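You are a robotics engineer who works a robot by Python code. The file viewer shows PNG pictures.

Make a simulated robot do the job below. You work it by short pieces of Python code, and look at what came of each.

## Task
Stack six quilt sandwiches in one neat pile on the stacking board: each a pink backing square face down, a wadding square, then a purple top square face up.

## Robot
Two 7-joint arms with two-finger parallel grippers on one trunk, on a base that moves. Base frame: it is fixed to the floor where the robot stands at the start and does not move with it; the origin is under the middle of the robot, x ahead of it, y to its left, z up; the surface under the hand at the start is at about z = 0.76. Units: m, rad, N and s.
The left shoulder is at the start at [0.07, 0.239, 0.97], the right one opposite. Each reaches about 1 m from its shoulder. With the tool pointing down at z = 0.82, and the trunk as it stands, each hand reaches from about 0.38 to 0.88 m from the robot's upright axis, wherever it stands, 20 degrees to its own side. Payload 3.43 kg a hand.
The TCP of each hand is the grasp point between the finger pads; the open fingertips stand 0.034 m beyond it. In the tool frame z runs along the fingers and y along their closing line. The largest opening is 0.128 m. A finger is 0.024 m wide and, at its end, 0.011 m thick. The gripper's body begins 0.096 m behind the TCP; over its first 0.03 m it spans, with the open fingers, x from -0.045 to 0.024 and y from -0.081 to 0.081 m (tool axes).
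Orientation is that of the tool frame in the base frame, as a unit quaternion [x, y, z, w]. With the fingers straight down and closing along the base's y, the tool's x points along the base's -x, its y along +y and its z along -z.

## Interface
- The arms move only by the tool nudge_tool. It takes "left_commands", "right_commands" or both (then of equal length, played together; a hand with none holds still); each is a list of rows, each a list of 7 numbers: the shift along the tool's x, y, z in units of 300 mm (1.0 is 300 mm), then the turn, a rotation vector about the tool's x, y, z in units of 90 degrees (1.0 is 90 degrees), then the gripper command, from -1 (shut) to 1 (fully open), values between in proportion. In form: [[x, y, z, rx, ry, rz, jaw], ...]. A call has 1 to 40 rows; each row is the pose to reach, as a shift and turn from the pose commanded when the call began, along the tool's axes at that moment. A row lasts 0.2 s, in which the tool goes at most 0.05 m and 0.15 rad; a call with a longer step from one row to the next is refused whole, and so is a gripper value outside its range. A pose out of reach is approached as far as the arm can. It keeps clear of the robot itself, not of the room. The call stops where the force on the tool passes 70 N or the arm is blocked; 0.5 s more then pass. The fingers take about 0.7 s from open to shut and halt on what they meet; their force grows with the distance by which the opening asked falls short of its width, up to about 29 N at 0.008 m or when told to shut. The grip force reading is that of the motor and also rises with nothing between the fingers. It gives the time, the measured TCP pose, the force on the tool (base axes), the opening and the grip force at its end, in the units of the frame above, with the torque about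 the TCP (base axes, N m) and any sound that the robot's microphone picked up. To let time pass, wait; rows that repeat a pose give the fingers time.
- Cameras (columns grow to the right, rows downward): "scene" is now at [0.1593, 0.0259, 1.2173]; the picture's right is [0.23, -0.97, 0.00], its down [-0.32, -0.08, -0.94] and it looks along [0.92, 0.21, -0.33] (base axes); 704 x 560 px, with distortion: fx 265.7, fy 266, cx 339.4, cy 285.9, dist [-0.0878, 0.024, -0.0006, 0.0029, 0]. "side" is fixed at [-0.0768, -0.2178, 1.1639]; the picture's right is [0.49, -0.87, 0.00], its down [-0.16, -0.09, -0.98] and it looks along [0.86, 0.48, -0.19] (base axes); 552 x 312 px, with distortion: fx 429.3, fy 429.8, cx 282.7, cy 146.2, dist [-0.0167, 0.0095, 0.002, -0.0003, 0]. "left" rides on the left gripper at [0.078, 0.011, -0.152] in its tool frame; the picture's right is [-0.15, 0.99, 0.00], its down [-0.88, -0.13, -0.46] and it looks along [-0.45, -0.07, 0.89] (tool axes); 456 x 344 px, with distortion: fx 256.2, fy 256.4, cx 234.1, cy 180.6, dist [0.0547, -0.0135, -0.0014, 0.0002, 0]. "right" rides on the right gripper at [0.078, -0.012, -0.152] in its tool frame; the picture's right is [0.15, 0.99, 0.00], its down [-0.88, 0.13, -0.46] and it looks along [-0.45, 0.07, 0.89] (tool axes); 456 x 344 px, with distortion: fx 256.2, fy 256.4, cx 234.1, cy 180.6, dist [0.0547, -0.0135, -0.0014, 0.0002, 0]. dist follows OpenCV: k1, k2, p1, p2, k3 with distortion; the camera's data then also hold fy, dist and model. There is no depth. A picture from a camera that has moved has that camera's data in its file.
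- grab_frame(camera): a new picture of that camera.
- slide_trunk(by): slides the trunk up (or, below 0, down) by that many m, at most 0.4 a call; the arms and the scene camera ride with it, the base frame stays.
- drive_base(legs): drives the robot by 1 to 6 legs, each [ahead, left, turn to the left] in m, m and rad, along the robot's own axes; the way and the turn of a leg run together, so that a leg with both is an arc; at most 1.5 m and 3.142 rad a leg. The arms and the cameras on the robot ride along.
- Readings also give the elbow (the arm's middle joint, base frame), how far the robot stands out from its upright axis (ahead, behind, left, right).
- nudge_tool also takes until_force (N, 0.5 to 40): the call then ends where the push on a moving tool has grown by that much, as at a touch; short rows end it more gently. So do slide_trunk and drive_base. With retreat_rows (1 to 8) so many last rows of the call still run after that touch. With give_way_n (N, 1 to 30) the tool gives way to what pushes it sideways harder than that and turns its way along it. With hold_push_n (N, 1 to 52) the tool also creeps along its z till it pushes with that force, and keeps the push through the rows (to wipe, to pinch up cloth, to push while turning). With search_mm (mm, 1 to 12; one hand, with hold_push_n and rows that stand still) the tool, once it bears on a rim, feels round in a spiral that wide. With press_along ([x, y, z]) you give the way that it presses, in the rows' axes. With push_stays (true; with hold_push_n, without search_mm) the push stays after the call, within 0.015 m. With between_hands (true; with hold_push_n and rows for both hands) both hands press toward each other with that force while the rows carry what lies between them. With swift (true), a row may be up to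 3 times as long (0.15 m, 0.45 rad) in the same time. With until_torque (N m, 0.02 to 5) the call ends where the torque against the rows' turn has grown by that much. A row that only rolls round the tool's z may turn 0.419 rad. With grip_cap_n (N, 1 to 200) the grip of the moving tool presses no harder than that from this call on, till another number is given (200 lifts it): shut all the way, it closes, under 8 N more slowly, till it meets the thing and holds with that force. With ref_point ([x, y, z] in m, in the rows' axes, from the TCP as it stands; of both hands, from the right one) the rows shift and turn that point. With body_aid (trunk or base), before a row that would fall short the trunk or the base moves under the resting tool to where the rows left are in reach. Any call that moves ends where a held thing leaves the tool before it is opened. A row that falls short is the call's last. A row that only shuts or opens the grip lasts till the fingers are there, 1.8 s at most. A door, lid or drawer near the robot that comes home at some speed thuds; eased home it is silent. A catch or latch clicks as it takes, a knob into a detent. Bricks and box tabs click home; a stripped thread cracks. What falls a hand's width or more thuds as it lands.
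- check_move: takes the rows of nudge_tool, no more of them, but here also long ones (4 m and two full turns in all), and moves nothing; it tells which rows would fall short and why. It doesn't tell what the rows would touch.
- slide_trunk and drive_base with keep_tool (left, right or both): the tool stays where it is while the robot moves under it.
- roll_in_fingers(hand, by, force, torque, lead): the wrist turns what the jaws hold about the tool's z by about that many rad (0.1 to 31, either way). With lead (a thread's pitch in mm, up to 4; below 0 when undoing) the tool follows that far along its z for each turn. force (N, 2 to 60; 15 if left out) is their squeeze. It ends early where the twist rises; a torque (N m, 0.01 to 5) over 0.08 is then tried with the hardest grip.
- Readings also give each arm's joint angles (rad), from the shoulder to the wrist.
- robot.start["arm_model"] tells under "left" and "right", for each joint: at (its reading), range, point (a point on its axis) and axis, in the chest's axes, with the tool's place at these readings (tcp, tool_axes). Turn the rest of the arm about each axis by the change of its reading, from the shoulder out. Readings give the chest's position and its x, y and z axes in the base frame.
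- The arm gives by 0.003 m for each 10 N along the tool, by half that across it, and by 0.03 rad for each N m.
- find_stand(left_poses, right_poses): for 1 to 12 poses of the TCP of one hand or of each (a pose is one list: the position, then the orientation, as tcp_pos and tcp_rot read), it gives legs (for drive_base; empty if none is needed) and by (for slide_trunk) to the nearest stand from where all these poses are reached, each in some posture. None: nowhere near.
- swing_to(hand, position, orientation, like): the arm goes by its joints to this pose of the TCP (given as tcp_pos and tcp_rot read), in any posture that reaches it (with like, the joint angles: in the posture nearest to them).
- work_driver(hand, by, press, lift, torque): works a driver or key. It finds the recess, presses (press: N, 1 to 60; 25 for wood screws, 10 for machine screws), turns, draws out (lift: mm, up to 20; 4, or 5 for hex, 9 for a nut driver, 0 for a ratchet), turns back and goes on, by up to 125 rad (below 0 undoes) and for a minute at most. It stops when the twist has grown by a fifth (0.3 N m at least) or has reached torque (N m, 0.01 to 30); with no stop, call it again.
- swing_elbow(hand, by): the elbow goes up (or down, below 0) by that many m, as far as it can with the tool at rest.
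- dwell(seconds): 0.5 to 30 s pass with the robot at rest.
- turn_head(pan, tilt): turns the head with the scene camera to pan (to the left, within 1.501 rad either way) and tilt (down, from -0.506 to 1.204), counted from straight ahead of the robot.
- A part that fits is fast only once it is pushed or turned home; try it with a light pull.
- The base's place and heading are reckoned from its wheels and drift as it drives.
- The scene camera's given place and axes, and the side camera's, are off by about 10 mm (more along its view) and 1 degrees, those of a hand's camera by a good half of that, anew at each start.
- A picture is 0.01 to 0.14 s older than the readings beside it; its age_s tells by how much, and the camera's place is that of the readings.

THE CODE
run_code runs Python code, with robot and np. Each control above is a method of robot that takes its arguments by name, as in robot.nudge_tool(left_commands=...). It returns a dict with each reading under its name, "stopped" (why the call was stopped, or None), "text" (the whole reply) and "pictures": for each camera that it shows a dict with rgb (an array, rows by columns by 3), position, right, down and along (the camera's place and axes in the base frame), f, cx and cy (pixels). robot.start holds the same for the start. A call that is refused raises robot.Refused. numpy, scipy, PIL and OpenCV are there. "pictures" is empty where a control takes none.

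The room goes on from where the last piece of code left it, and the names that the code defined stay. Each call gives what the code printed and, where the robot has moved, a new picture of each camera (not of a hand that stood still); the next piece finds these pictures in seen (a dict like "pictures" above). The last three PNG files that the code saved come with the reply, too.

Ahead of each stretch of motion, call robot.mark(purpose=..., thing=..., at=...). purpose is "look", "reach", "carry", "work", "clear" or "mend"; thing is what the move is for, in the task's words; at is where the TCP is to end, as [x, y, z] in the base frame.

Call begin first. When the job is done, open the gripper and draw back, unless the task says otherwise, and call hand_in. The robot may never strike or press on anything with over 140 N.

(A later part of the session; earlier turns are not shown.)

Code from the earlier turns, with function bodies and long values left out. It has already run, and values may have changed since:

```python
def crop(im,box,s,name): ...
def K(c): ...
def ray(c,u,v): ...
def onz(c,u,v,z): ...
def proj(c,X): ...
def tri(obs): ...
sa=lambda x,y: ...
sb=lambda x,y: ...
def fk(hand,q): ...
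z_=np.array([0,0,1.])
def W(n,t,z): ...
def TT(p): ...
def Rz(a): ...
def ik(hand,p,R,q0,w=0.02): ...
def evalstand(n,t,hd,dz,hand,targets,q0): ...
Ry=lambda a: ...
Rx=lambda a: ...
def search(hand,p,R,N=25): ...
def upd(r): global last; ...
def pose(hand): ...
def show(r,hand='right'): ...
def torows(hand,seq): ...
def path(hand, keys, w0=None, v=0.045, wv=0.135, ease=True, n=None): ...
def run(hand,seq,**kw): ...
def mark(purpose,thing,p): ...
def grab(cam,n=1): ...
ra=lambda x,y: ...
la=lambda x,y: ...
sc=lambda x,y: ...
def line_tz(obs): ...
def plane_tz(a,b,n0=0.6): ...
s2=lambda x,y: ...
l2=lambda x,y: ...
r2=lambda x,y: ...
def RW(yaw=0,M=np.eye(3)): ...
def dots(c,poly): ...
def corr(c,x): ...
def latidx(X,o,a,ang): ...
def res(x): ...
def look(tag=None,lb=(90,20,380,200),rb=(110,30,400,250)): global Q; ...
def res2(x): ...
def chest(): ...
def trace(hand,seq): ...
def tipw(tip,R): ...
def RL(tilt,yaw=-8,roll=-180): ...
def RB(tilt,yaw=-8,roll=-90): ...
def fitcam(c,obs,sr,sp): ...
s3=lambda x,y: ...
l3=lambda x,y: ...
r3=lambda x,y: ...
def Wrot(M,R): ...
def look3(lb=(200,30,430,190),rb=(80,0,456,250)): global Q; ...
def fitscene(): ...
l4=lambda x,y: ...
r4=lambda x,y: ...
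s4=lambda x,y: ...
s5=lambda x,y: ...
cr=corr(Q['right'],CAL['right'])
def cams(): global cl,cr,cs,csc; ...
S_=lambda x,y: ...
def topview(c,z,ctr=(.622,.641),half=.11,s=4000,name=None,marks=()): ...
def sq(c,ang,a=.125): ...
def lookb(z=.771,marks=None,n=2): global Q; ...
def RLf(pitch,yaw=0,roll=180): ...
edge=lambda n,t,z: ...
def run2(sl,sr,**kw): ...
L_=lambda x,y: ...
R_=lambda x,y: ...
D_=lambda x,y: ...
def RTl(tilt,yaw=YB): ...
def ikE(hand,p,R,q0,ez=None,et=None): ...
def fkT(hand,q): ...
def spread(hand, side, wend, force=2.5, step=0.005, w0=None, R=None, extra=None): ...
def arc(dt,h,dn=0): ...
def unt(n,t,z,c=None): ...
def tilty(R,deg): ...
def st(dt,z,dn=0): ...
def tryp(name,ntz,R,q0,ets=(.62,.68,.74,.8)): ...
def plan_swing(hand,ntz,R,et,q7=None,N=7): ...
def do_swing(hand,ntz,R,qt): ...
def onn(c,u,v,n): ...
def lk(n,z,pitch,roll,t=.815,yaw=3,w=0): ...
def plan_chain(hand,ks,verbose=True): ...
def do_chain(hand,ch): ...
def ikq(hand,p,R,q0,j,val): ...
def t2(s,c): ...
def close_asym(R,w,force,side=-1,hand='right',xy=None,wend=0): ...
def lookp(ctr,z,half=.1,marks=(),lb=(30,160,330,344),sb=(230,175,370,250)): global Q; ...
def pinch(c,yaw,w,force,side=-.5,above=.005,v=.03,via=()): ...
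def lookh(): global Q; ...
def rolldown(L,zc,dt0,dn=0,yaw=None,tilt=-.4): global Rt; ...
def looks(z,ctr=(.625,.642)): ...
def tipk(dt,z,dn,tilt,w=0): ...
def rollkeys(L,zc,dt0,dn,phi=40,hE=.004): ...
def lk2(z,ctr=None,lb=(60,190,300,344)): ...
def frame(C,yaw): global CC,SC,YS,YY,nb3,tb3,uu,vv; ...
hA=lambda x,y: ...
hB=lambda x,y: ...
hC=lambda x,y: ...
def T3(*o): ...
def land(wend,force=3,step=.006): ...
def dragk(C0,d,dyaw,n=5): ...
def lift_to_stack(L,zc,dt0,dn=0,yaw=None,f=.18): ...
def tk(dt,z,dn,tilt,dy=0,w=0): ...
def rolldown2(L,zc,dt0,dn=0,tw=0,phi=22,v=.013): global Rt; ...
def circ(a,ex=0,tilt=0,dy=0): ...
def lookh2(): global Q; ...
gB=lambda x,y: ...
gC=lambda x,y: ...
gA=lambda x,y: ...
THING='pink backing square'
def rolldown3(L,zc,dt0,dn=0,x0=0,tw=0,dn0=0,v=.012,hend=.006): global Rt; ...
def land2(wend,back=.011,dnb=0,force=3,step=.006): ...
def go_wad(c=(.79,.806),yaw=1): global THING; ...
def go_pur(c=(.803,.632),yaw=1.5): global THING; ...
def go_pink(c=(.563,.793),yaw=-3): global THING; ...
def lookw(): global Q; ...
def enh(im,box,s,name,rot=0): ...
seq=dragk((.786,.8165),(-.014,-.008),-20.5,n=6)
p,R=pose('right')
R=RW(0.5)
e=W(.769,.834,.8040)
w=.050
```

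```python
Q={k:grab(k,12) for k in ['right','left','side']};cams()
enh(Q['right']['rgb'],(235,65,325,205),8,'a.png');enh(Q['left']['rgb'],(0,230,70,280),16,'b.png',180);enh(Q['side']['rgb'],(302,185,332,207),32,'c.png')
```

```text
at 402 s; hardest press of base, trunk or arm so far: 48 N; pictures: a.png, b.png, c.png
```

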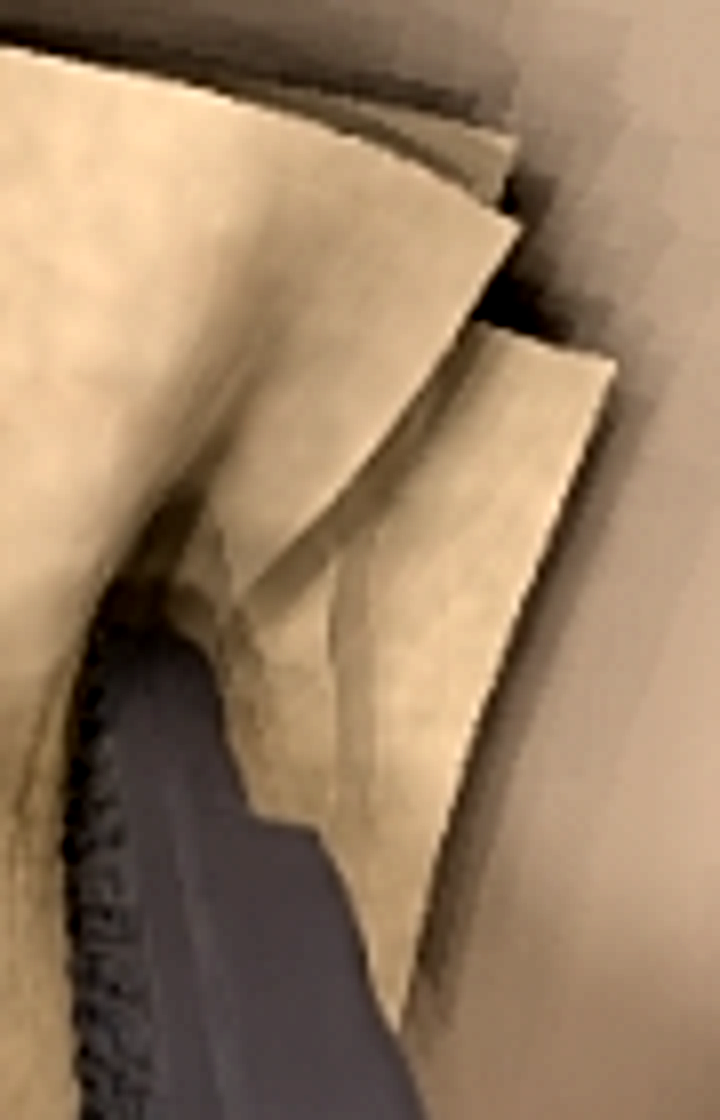

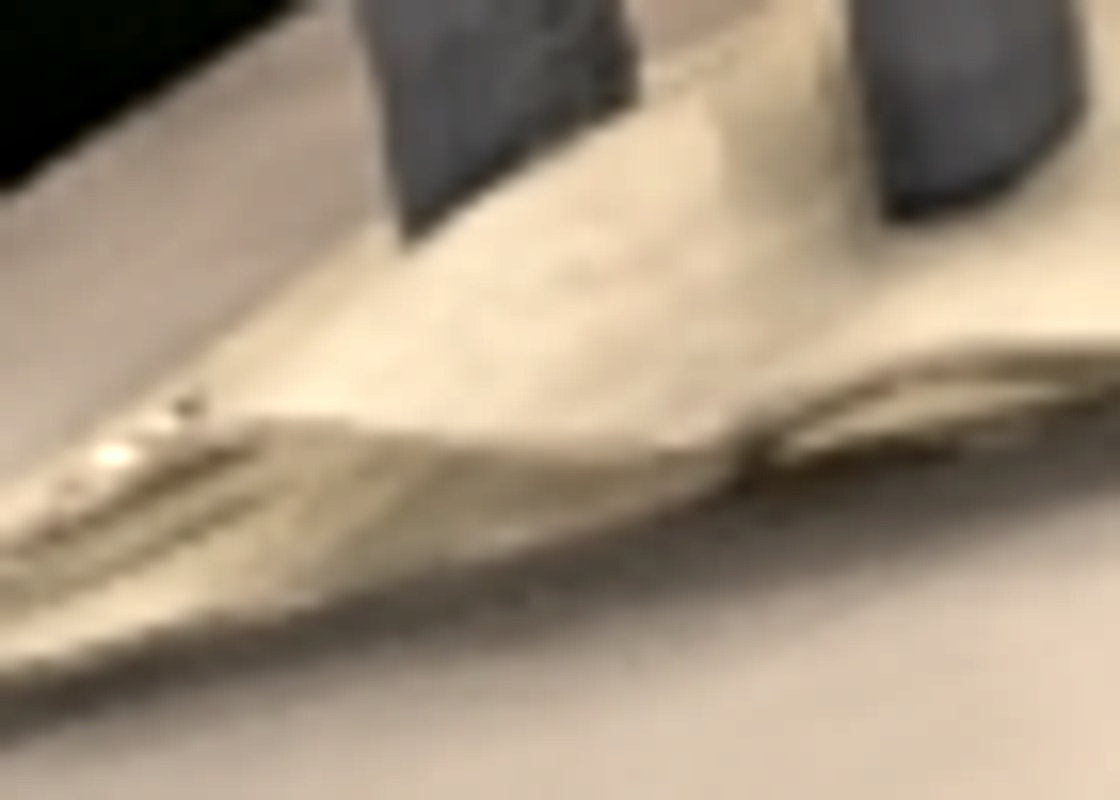

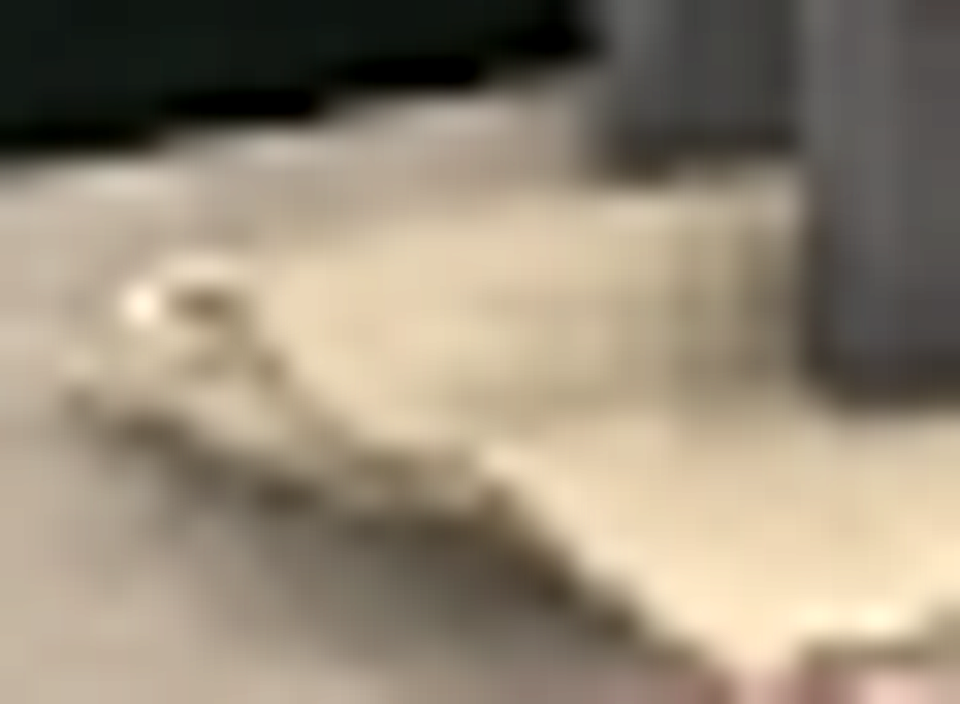

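```python
r=close_asym(R,.0255,1.6,side=.5)
lookp((.775,.81),.771,lb=(0,170,300,344))
```

```text
right t=403.4 ntz [0.7701 0.8208 0.8054] rot [-0.1  0.1  0.3] F [1.1 1.9 1.4] w 0.0111 gf 26.2 elb [0.69 0.51 1.14] q [ 1.27  0.44 -1.6   0.96 -1.71  1.28 -1.73] stop None
at 403 s; hardest press of base, trunk or arm so far: 48 N; pictures: scene, right, side, a.png, b.png, c.png
```

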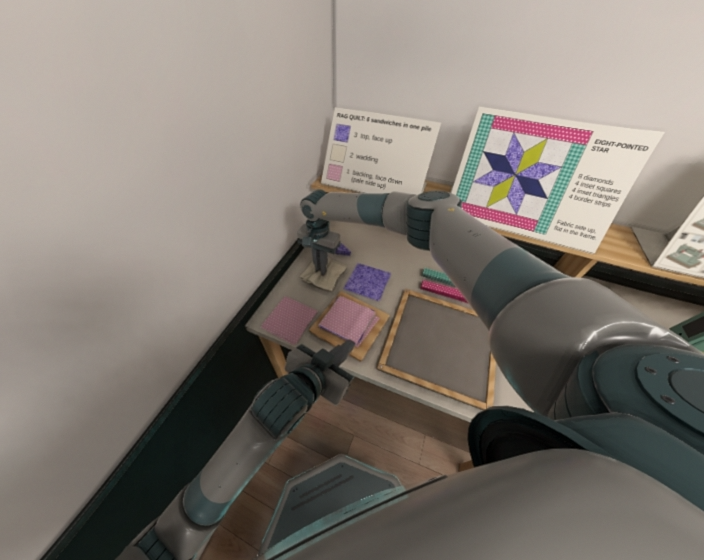

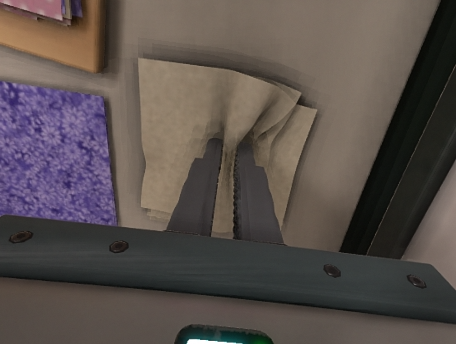

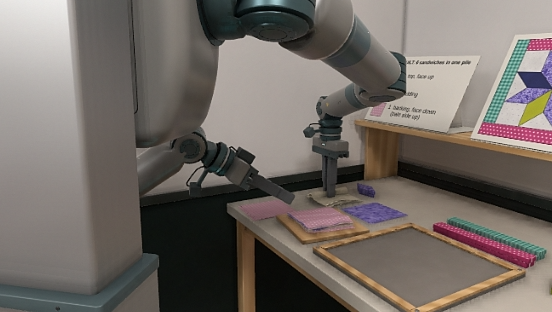

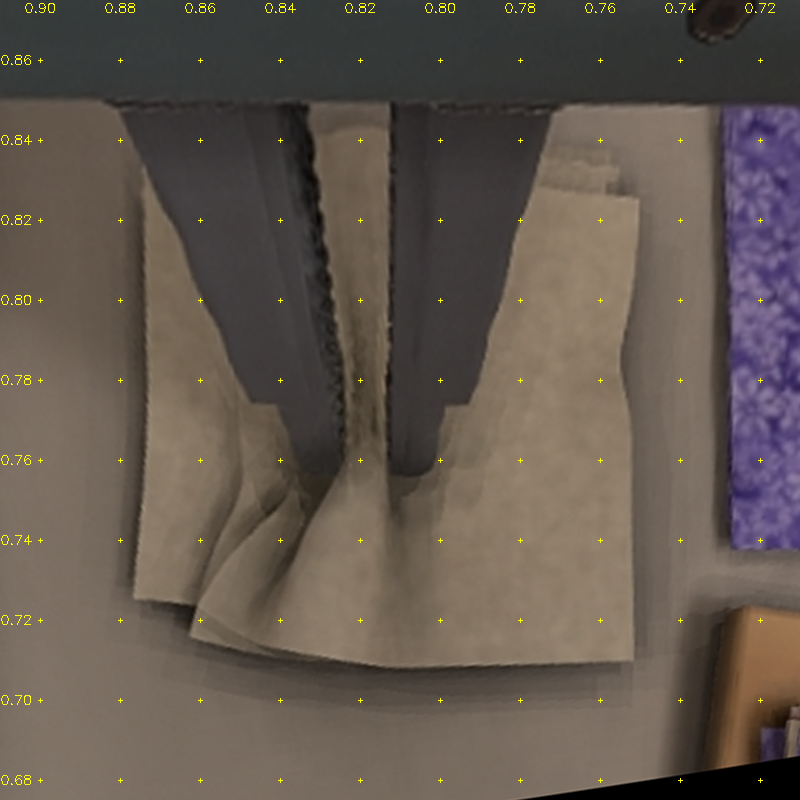

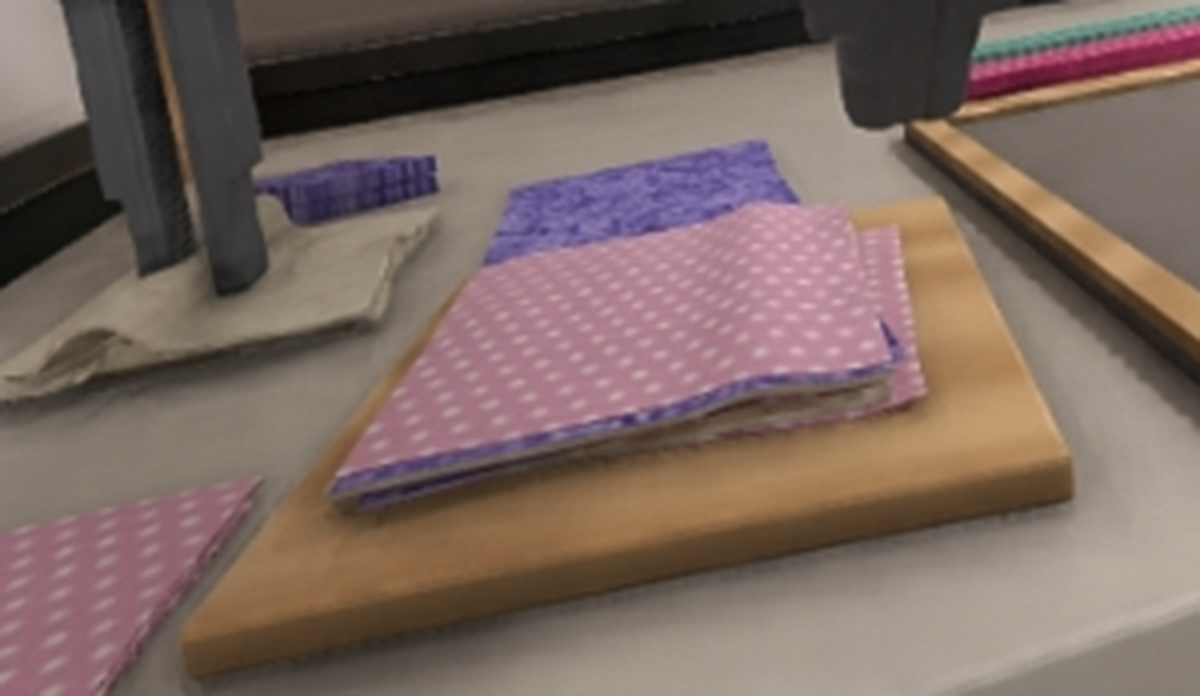

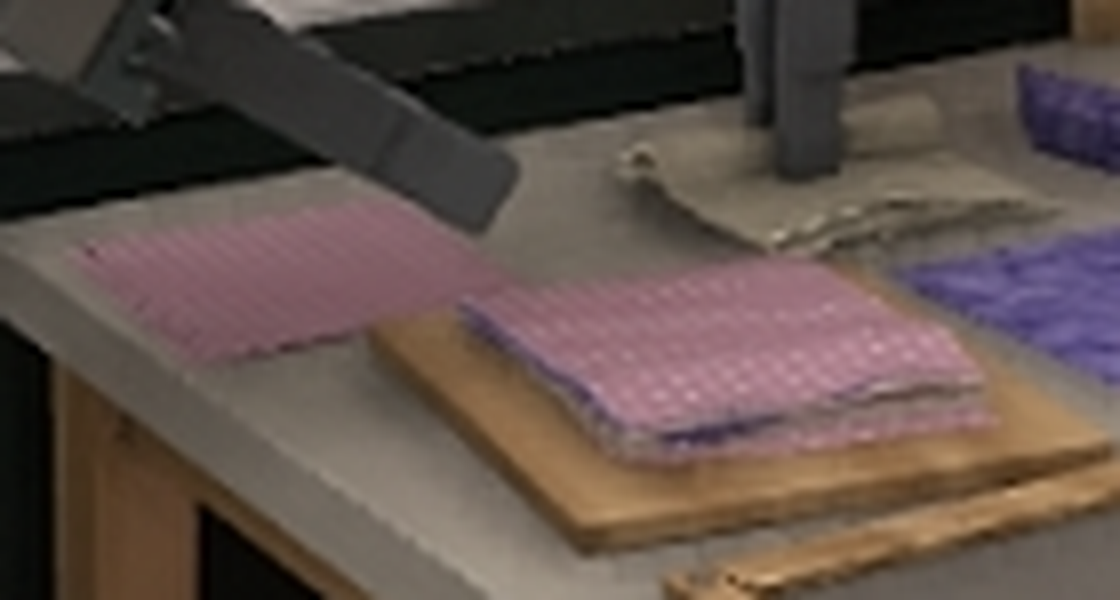

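```python
p,R=pose('right');mark('carry',THING,p+z_*.03)
r=run('right',path('right',[(p-R[:,1]*.005+z_*.03,R,0)],w0=0,v=.01));lookw()
```

```text
right t=404.8 ntz [0.771  0.815  0.8337] rot [-0.1  0.1  0.3] F [ 0.8 -1.1  0.4] w 0.0111 gf 25.8 elb [0.7  0.5  1.16] q [ 1.31  0.48 -1.6   1.04 -1.7   1.32 -1.69] stop None
at 405 s; hardest press of base, trunk or arm so far: 48 N; pictures: scene, right, side, a.png, b.png, c.png
```

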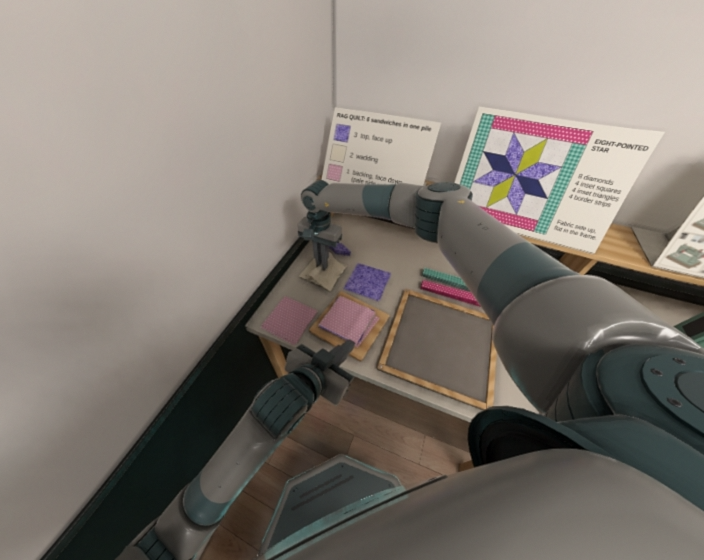

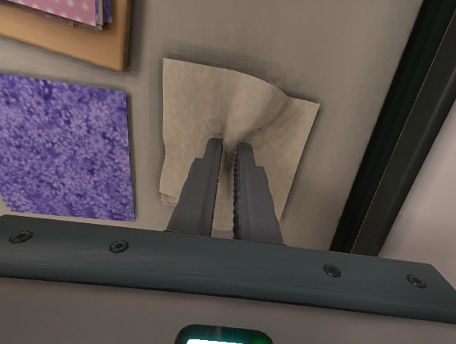

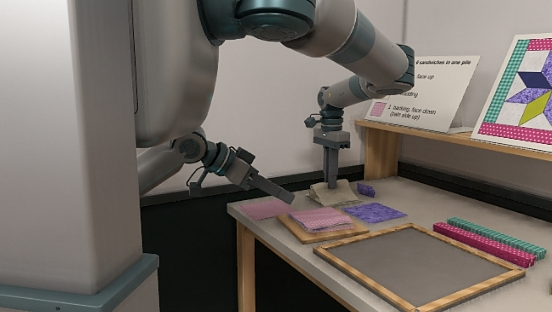

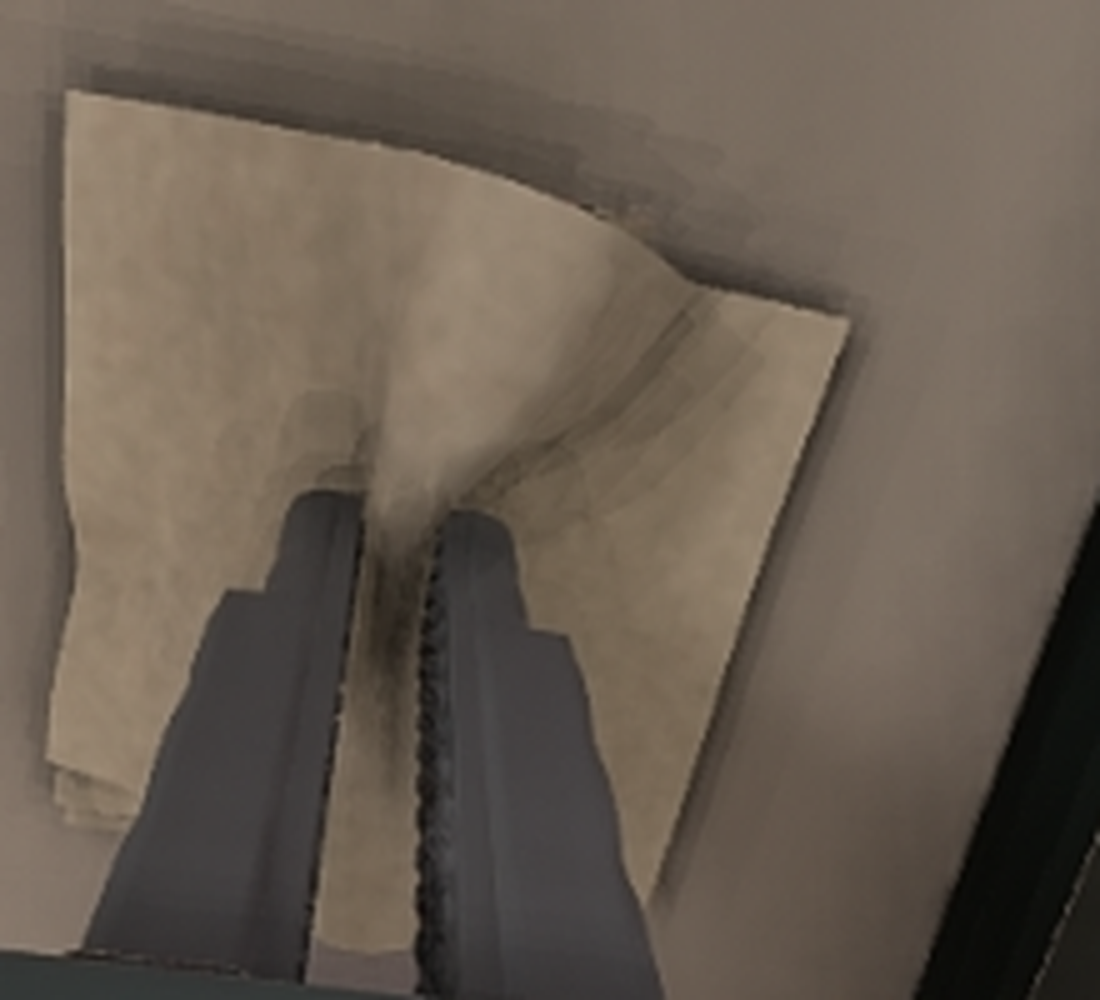

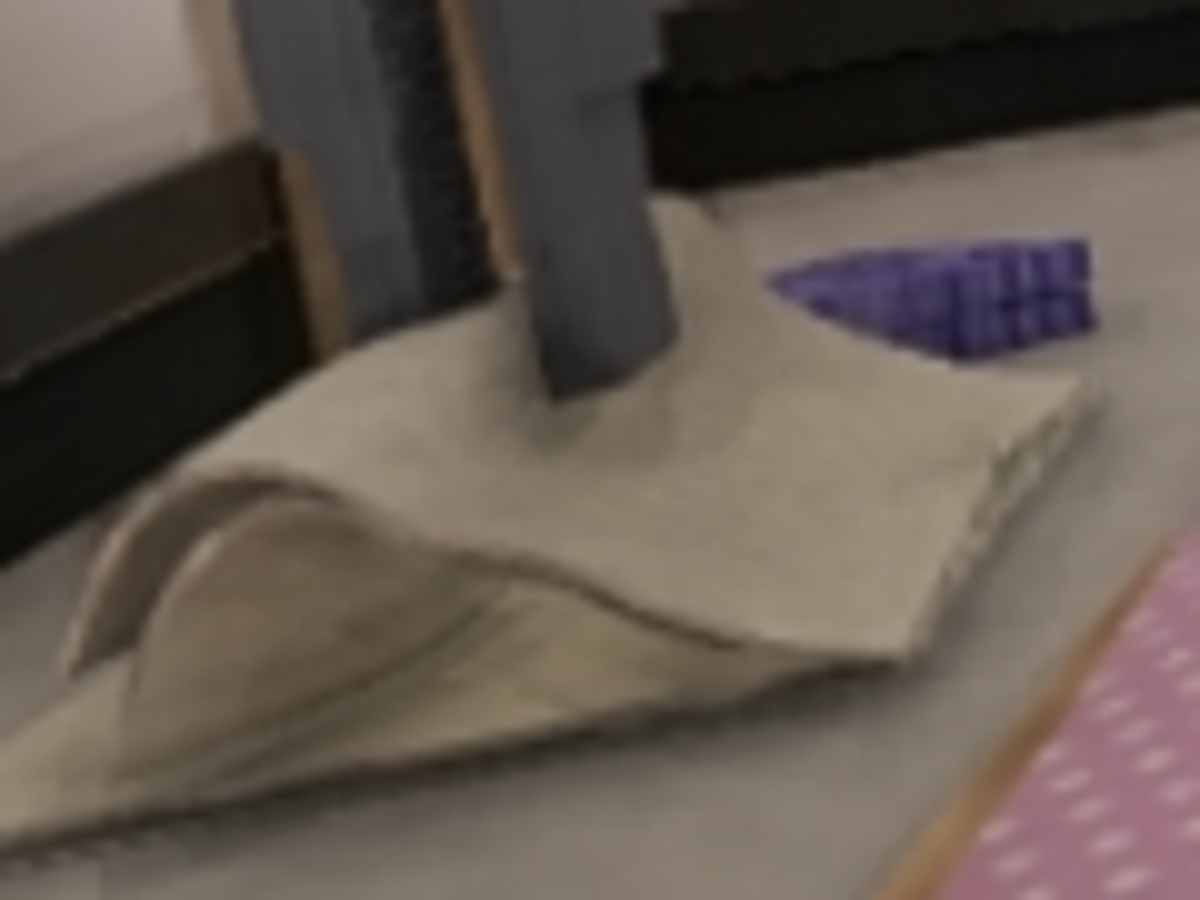

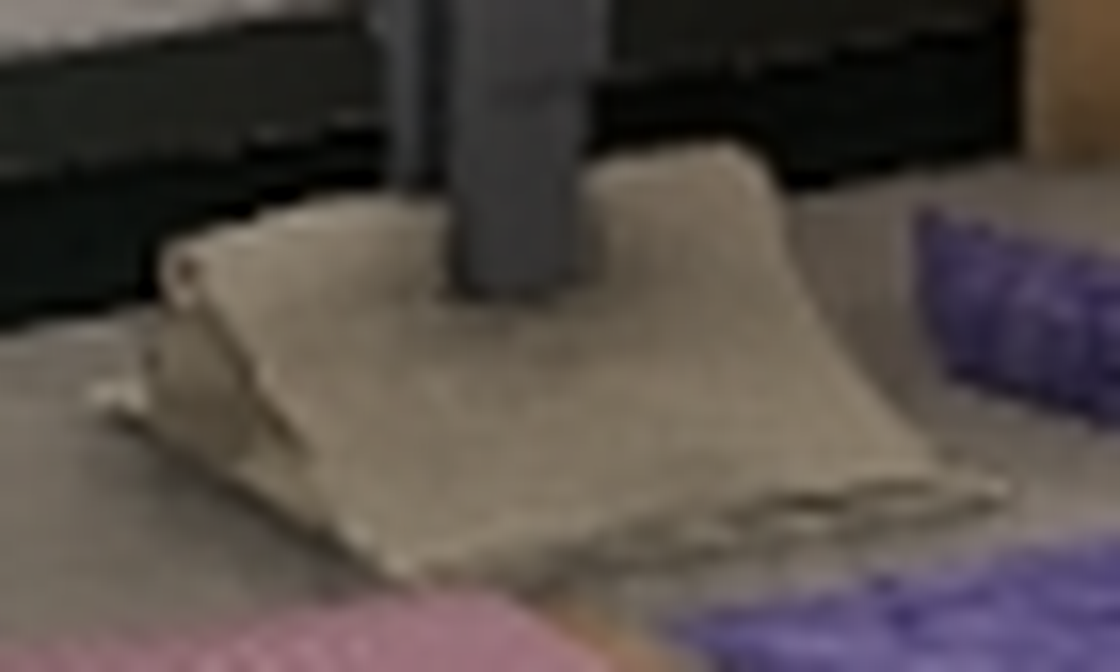

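```python
p,_=pose('right');R=RW(.4);e=W(.770,.8185,.8045);mark('mend',THING,e)
r=run('right',path('right',[(W(.7705,.8225,.826),R,0),(W(.770,.8215,.817),R,0),(e+z_*.005,R,0)],w0=0,v=.008))
r=run('right',[(e-z_*.006,R,0)],until_force=1.5)
r=spread('right',.6,.030,force=2.5,step=.005,R=R,w0=.0111)
lookw()
```

```text
right t=406.3 ntz [0.7687 0.8194 0.8096] rot [-0.  -0.3  0.4] F [0.1 0.2 1. ] w 0.011 gf 26.0 elb [0.69 0.5  1.15] q [ 1.28  0.46 -1.61  1.   -1.71  1.29 -1.71] stop None
right t=407.5 ntz [0.7689 0.8184 0.805 ] rot [ 0.  -0.1  0.4] F [ 0.5 -0.2  1.6] w 0.011 gf 25.5 elb [0.69 0.5  1.15] q [ 1.27  0.45 -1.6   0.98 -1.71  1.28 -1.72] stop stopped in row 1 (right hand): the force on the tool changed by as much as was asked; the commanded pose now lies on the row's line, as far along as the tool got
right t=408.7 ntz [0.769  0.8225 0.8054] rot [-0.   0.1  0.2] F [ 0.2 -0.8  1.5] w 0.0299 gf 0.2 elb [0.68 0.51 1.15] q [ 1.27  0.44 -1.6   0.95 -1.71  1.28 -1.73] stop None
at 409 s; hardest press of base, trunk or arm so far: 48 N; pictures: scene, right, side, a.png, b.png, c.png
```

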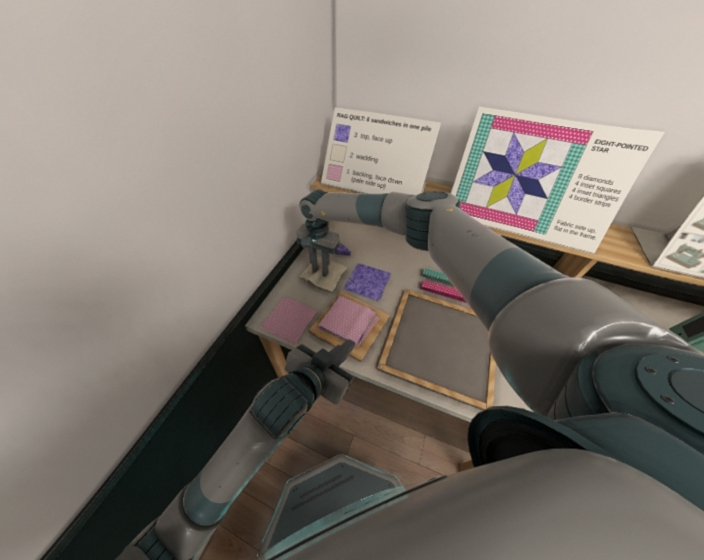

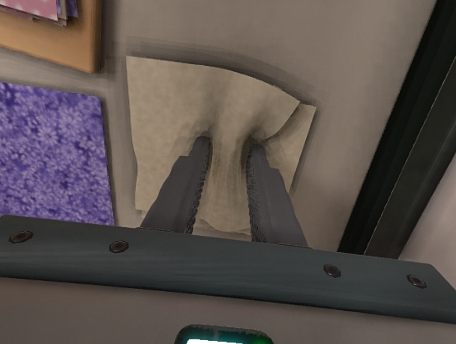

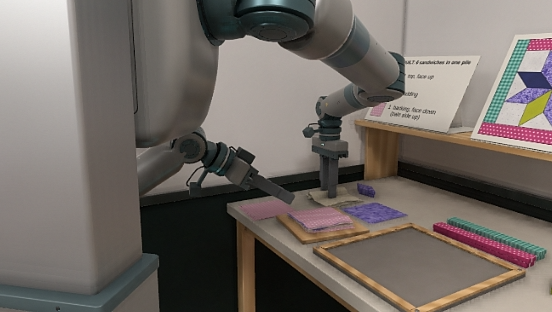

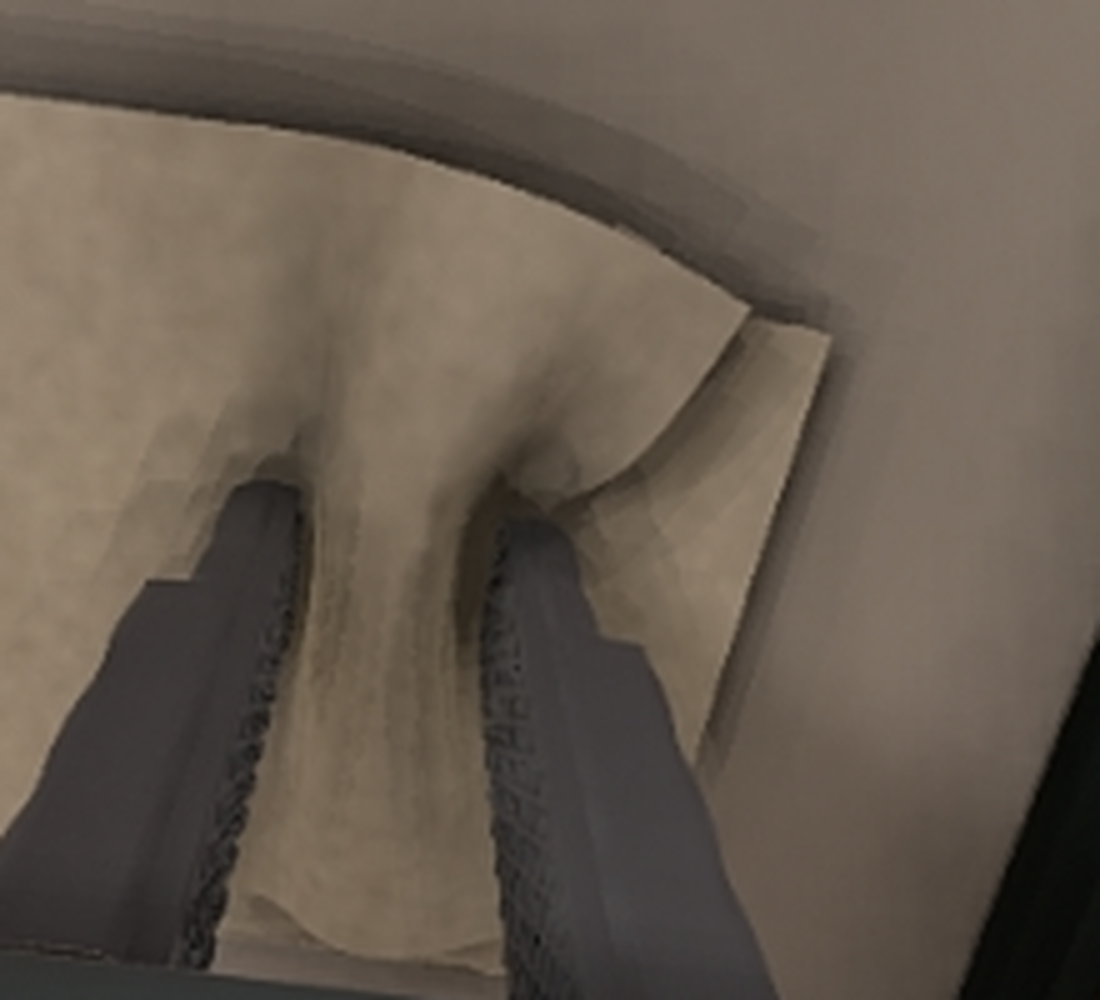

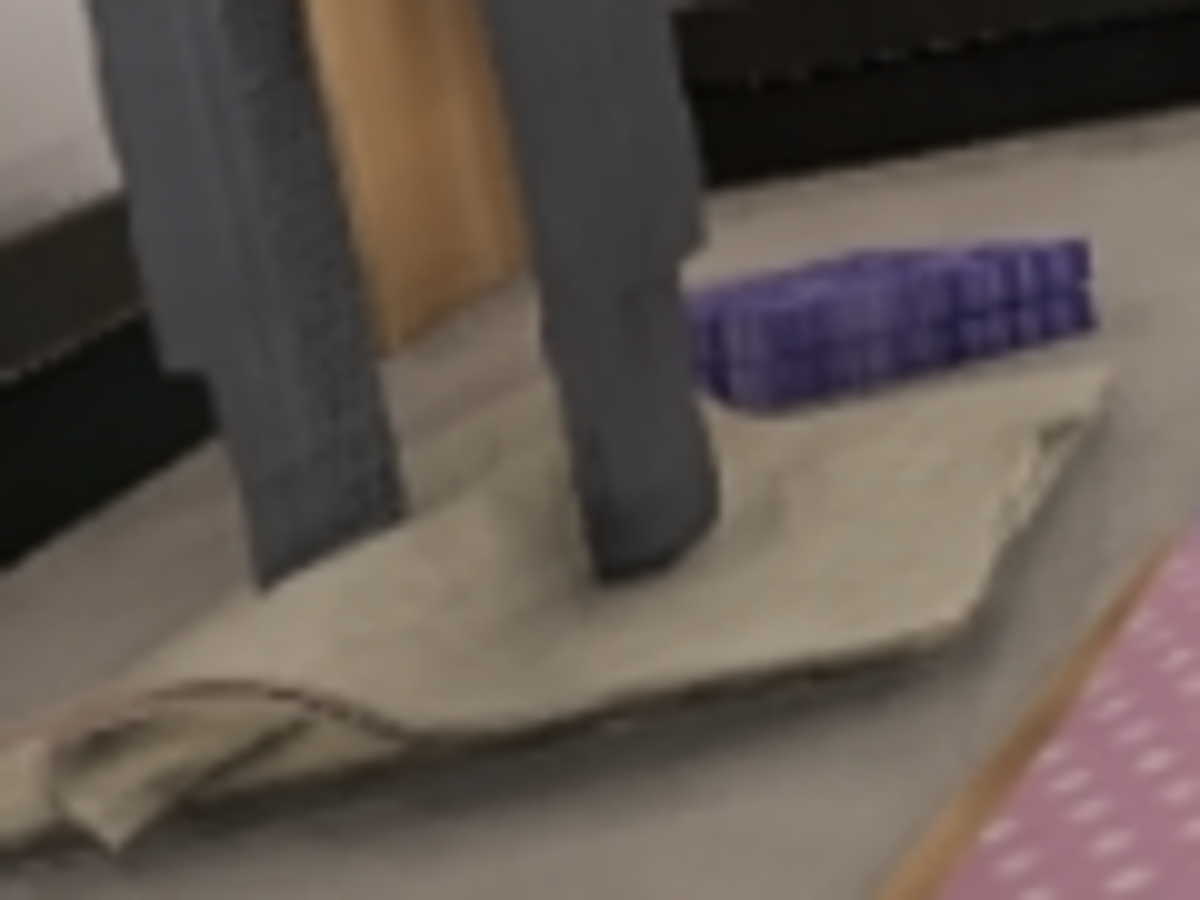

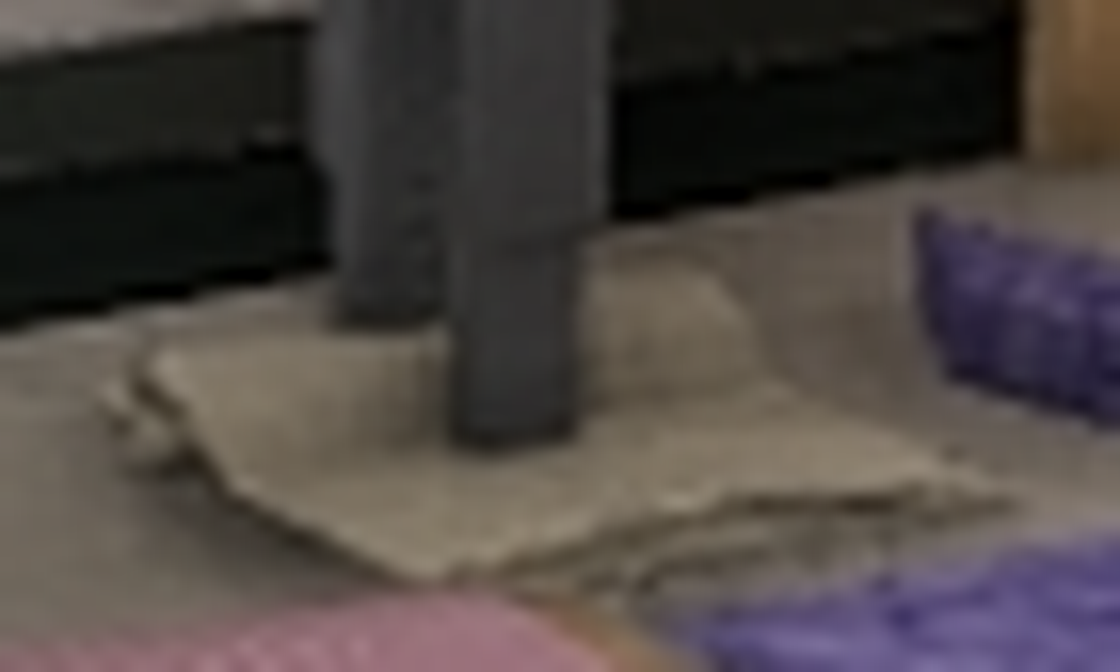

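```python
p,R=pose('right');R=RW(0);e=W(.772,.816,.836);mark('mend',THING,e)
r=run('right',path('right',[(p+z_*.012,R,.036),(p+z_*.022,R,.06),(e,R,.085)],v=.015))
Q={k:grab(k,8) for k in ['right','left','side','scene']};cams()
topview(cr,.771,ctr=(.772,.812),name='a.png',half=.085,s=5500)
enh(Q['left']['rgb'],(0,205,120,280),10,'b.png',180);enh(Q['scene']['rgb'],(295,250,352,297),18,'c.png')
```

```text
right t=410.1 ntz [0.7712 0.8181 0.8356] rot [0.1 0.  0.3] F [ 0.2 -0.3 -0.4] w 0.085 gf 0.0 elb [0.7  0.49 1.16] q [ 1.31  0.48 -1.6   1.03 -1.7   1.32 -1.7 ] stop None
at 410 s; hardest press of base, trunk or arm so far: 48 N; pictures: scene, right, side, a.png, b.png, c.png
```

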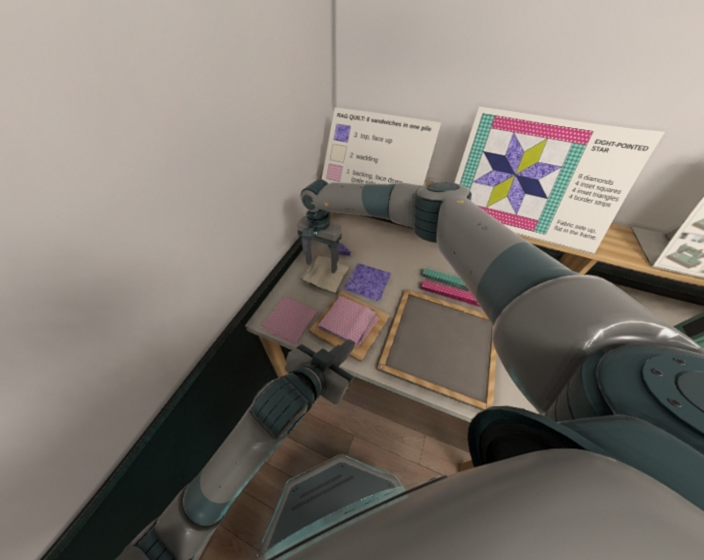

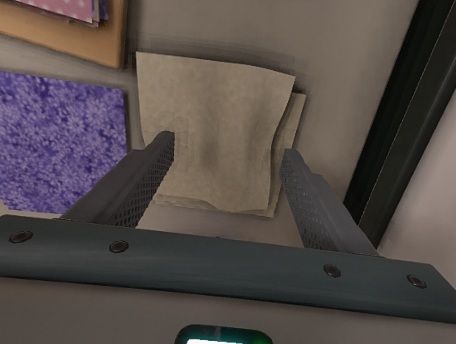

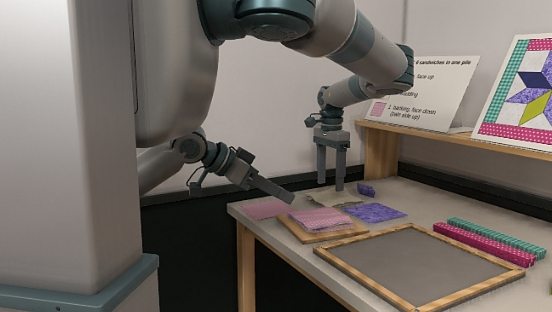

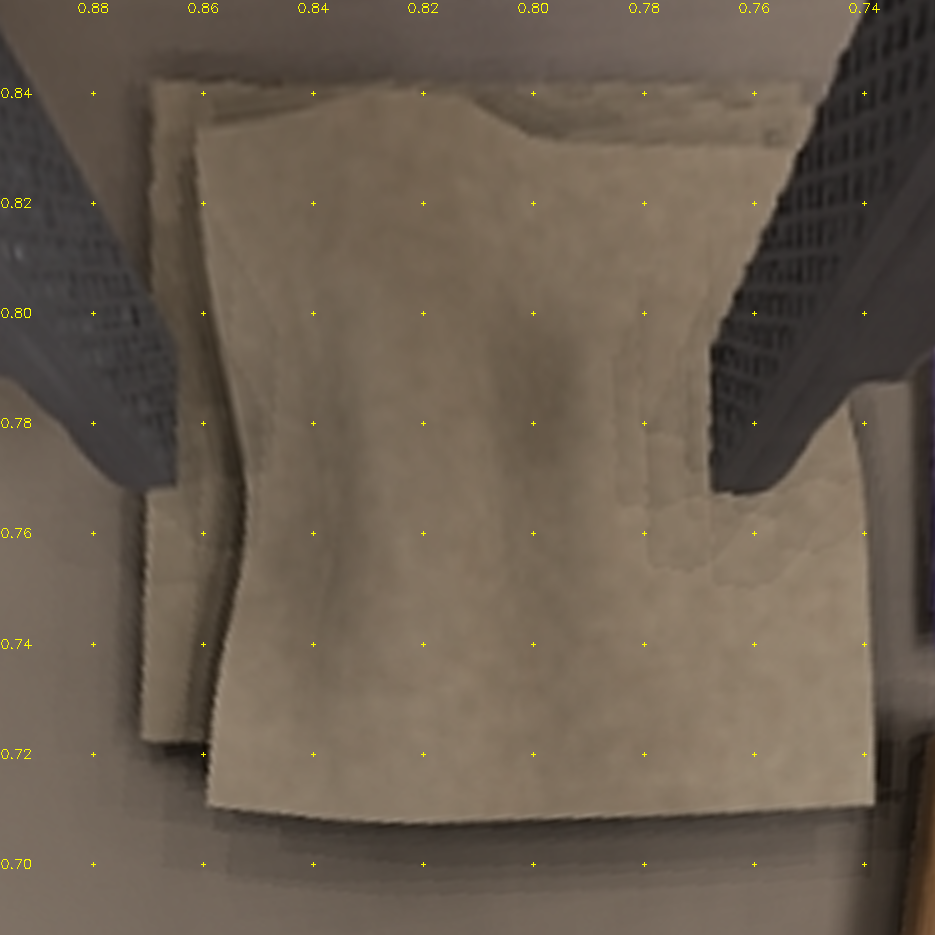

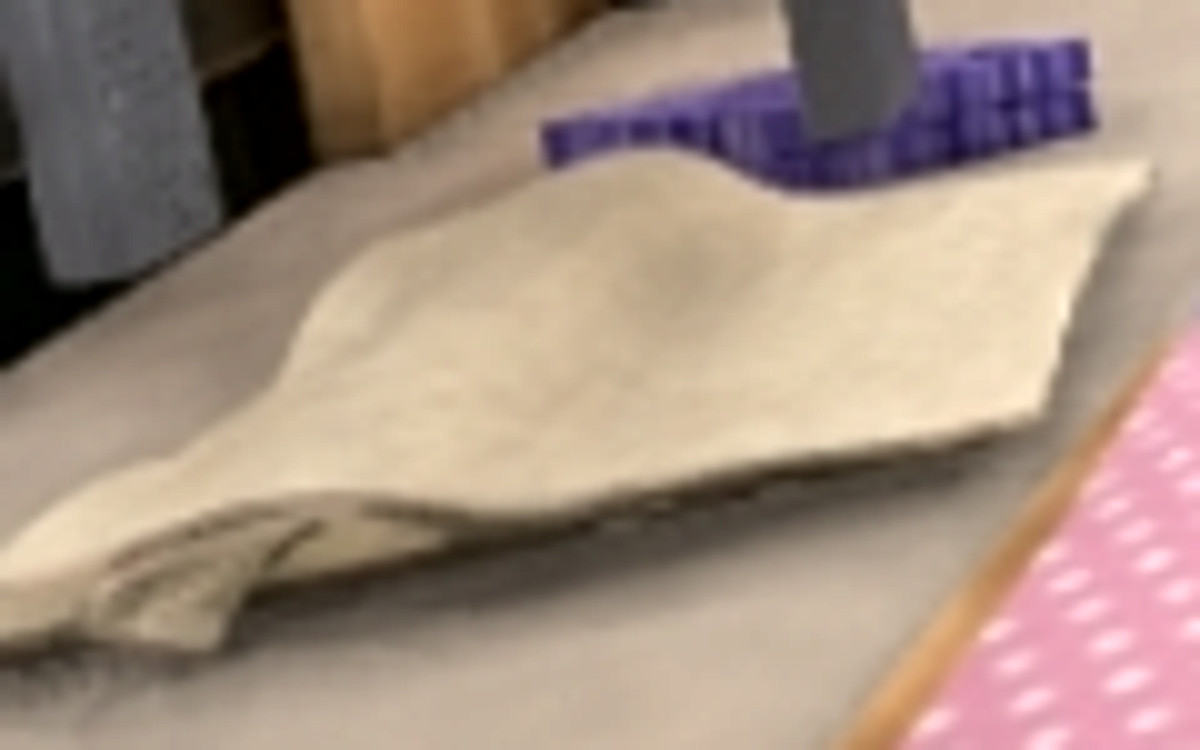

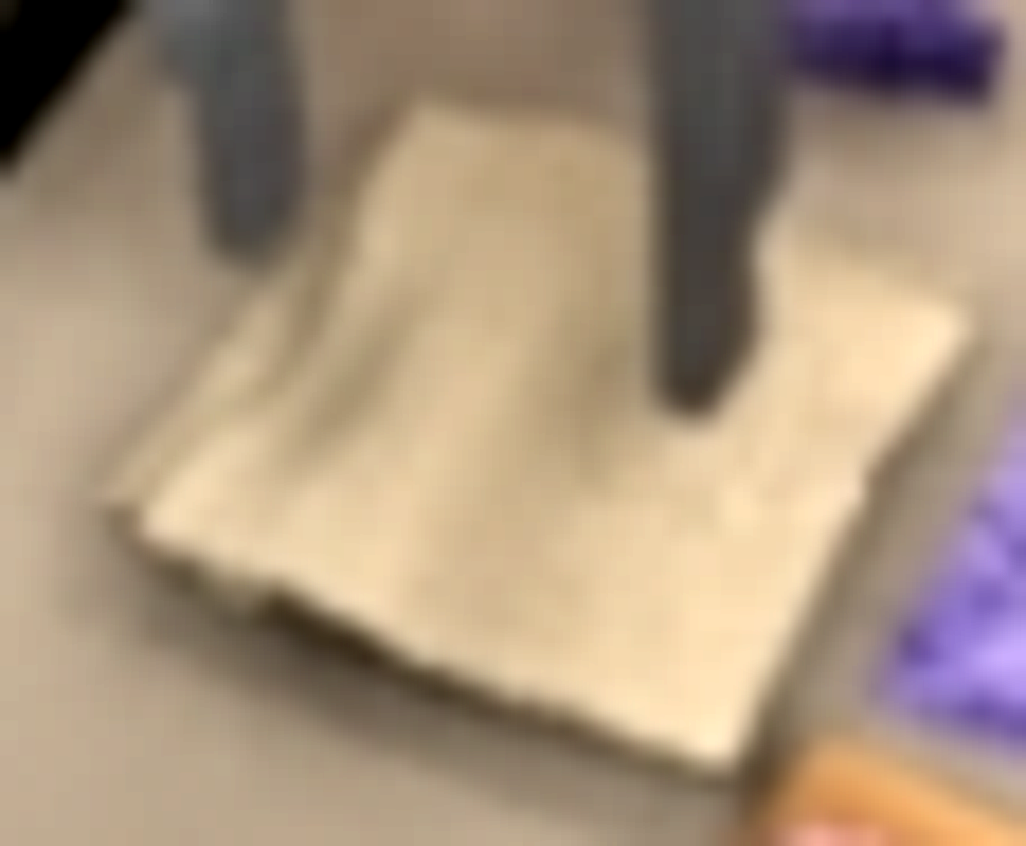

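```python
Q={k:grab(k,16) for k in ['side','left']}|{k:Q[k] for k in ['right','scene']};cams()
enh(Q['side']['rgb'],(302,184,368,212),18,'a.png');enh(Q['left']['rgb'],(60,212,125,265),16,'b.png',180)
enh(Q['right']['rgb'],(120,35,200,215),6,'c.png')
```

```text
at 410 s; hardest press of base, trunk or arm so far: 48 N; pictures: a.png, b.png, c.png
```

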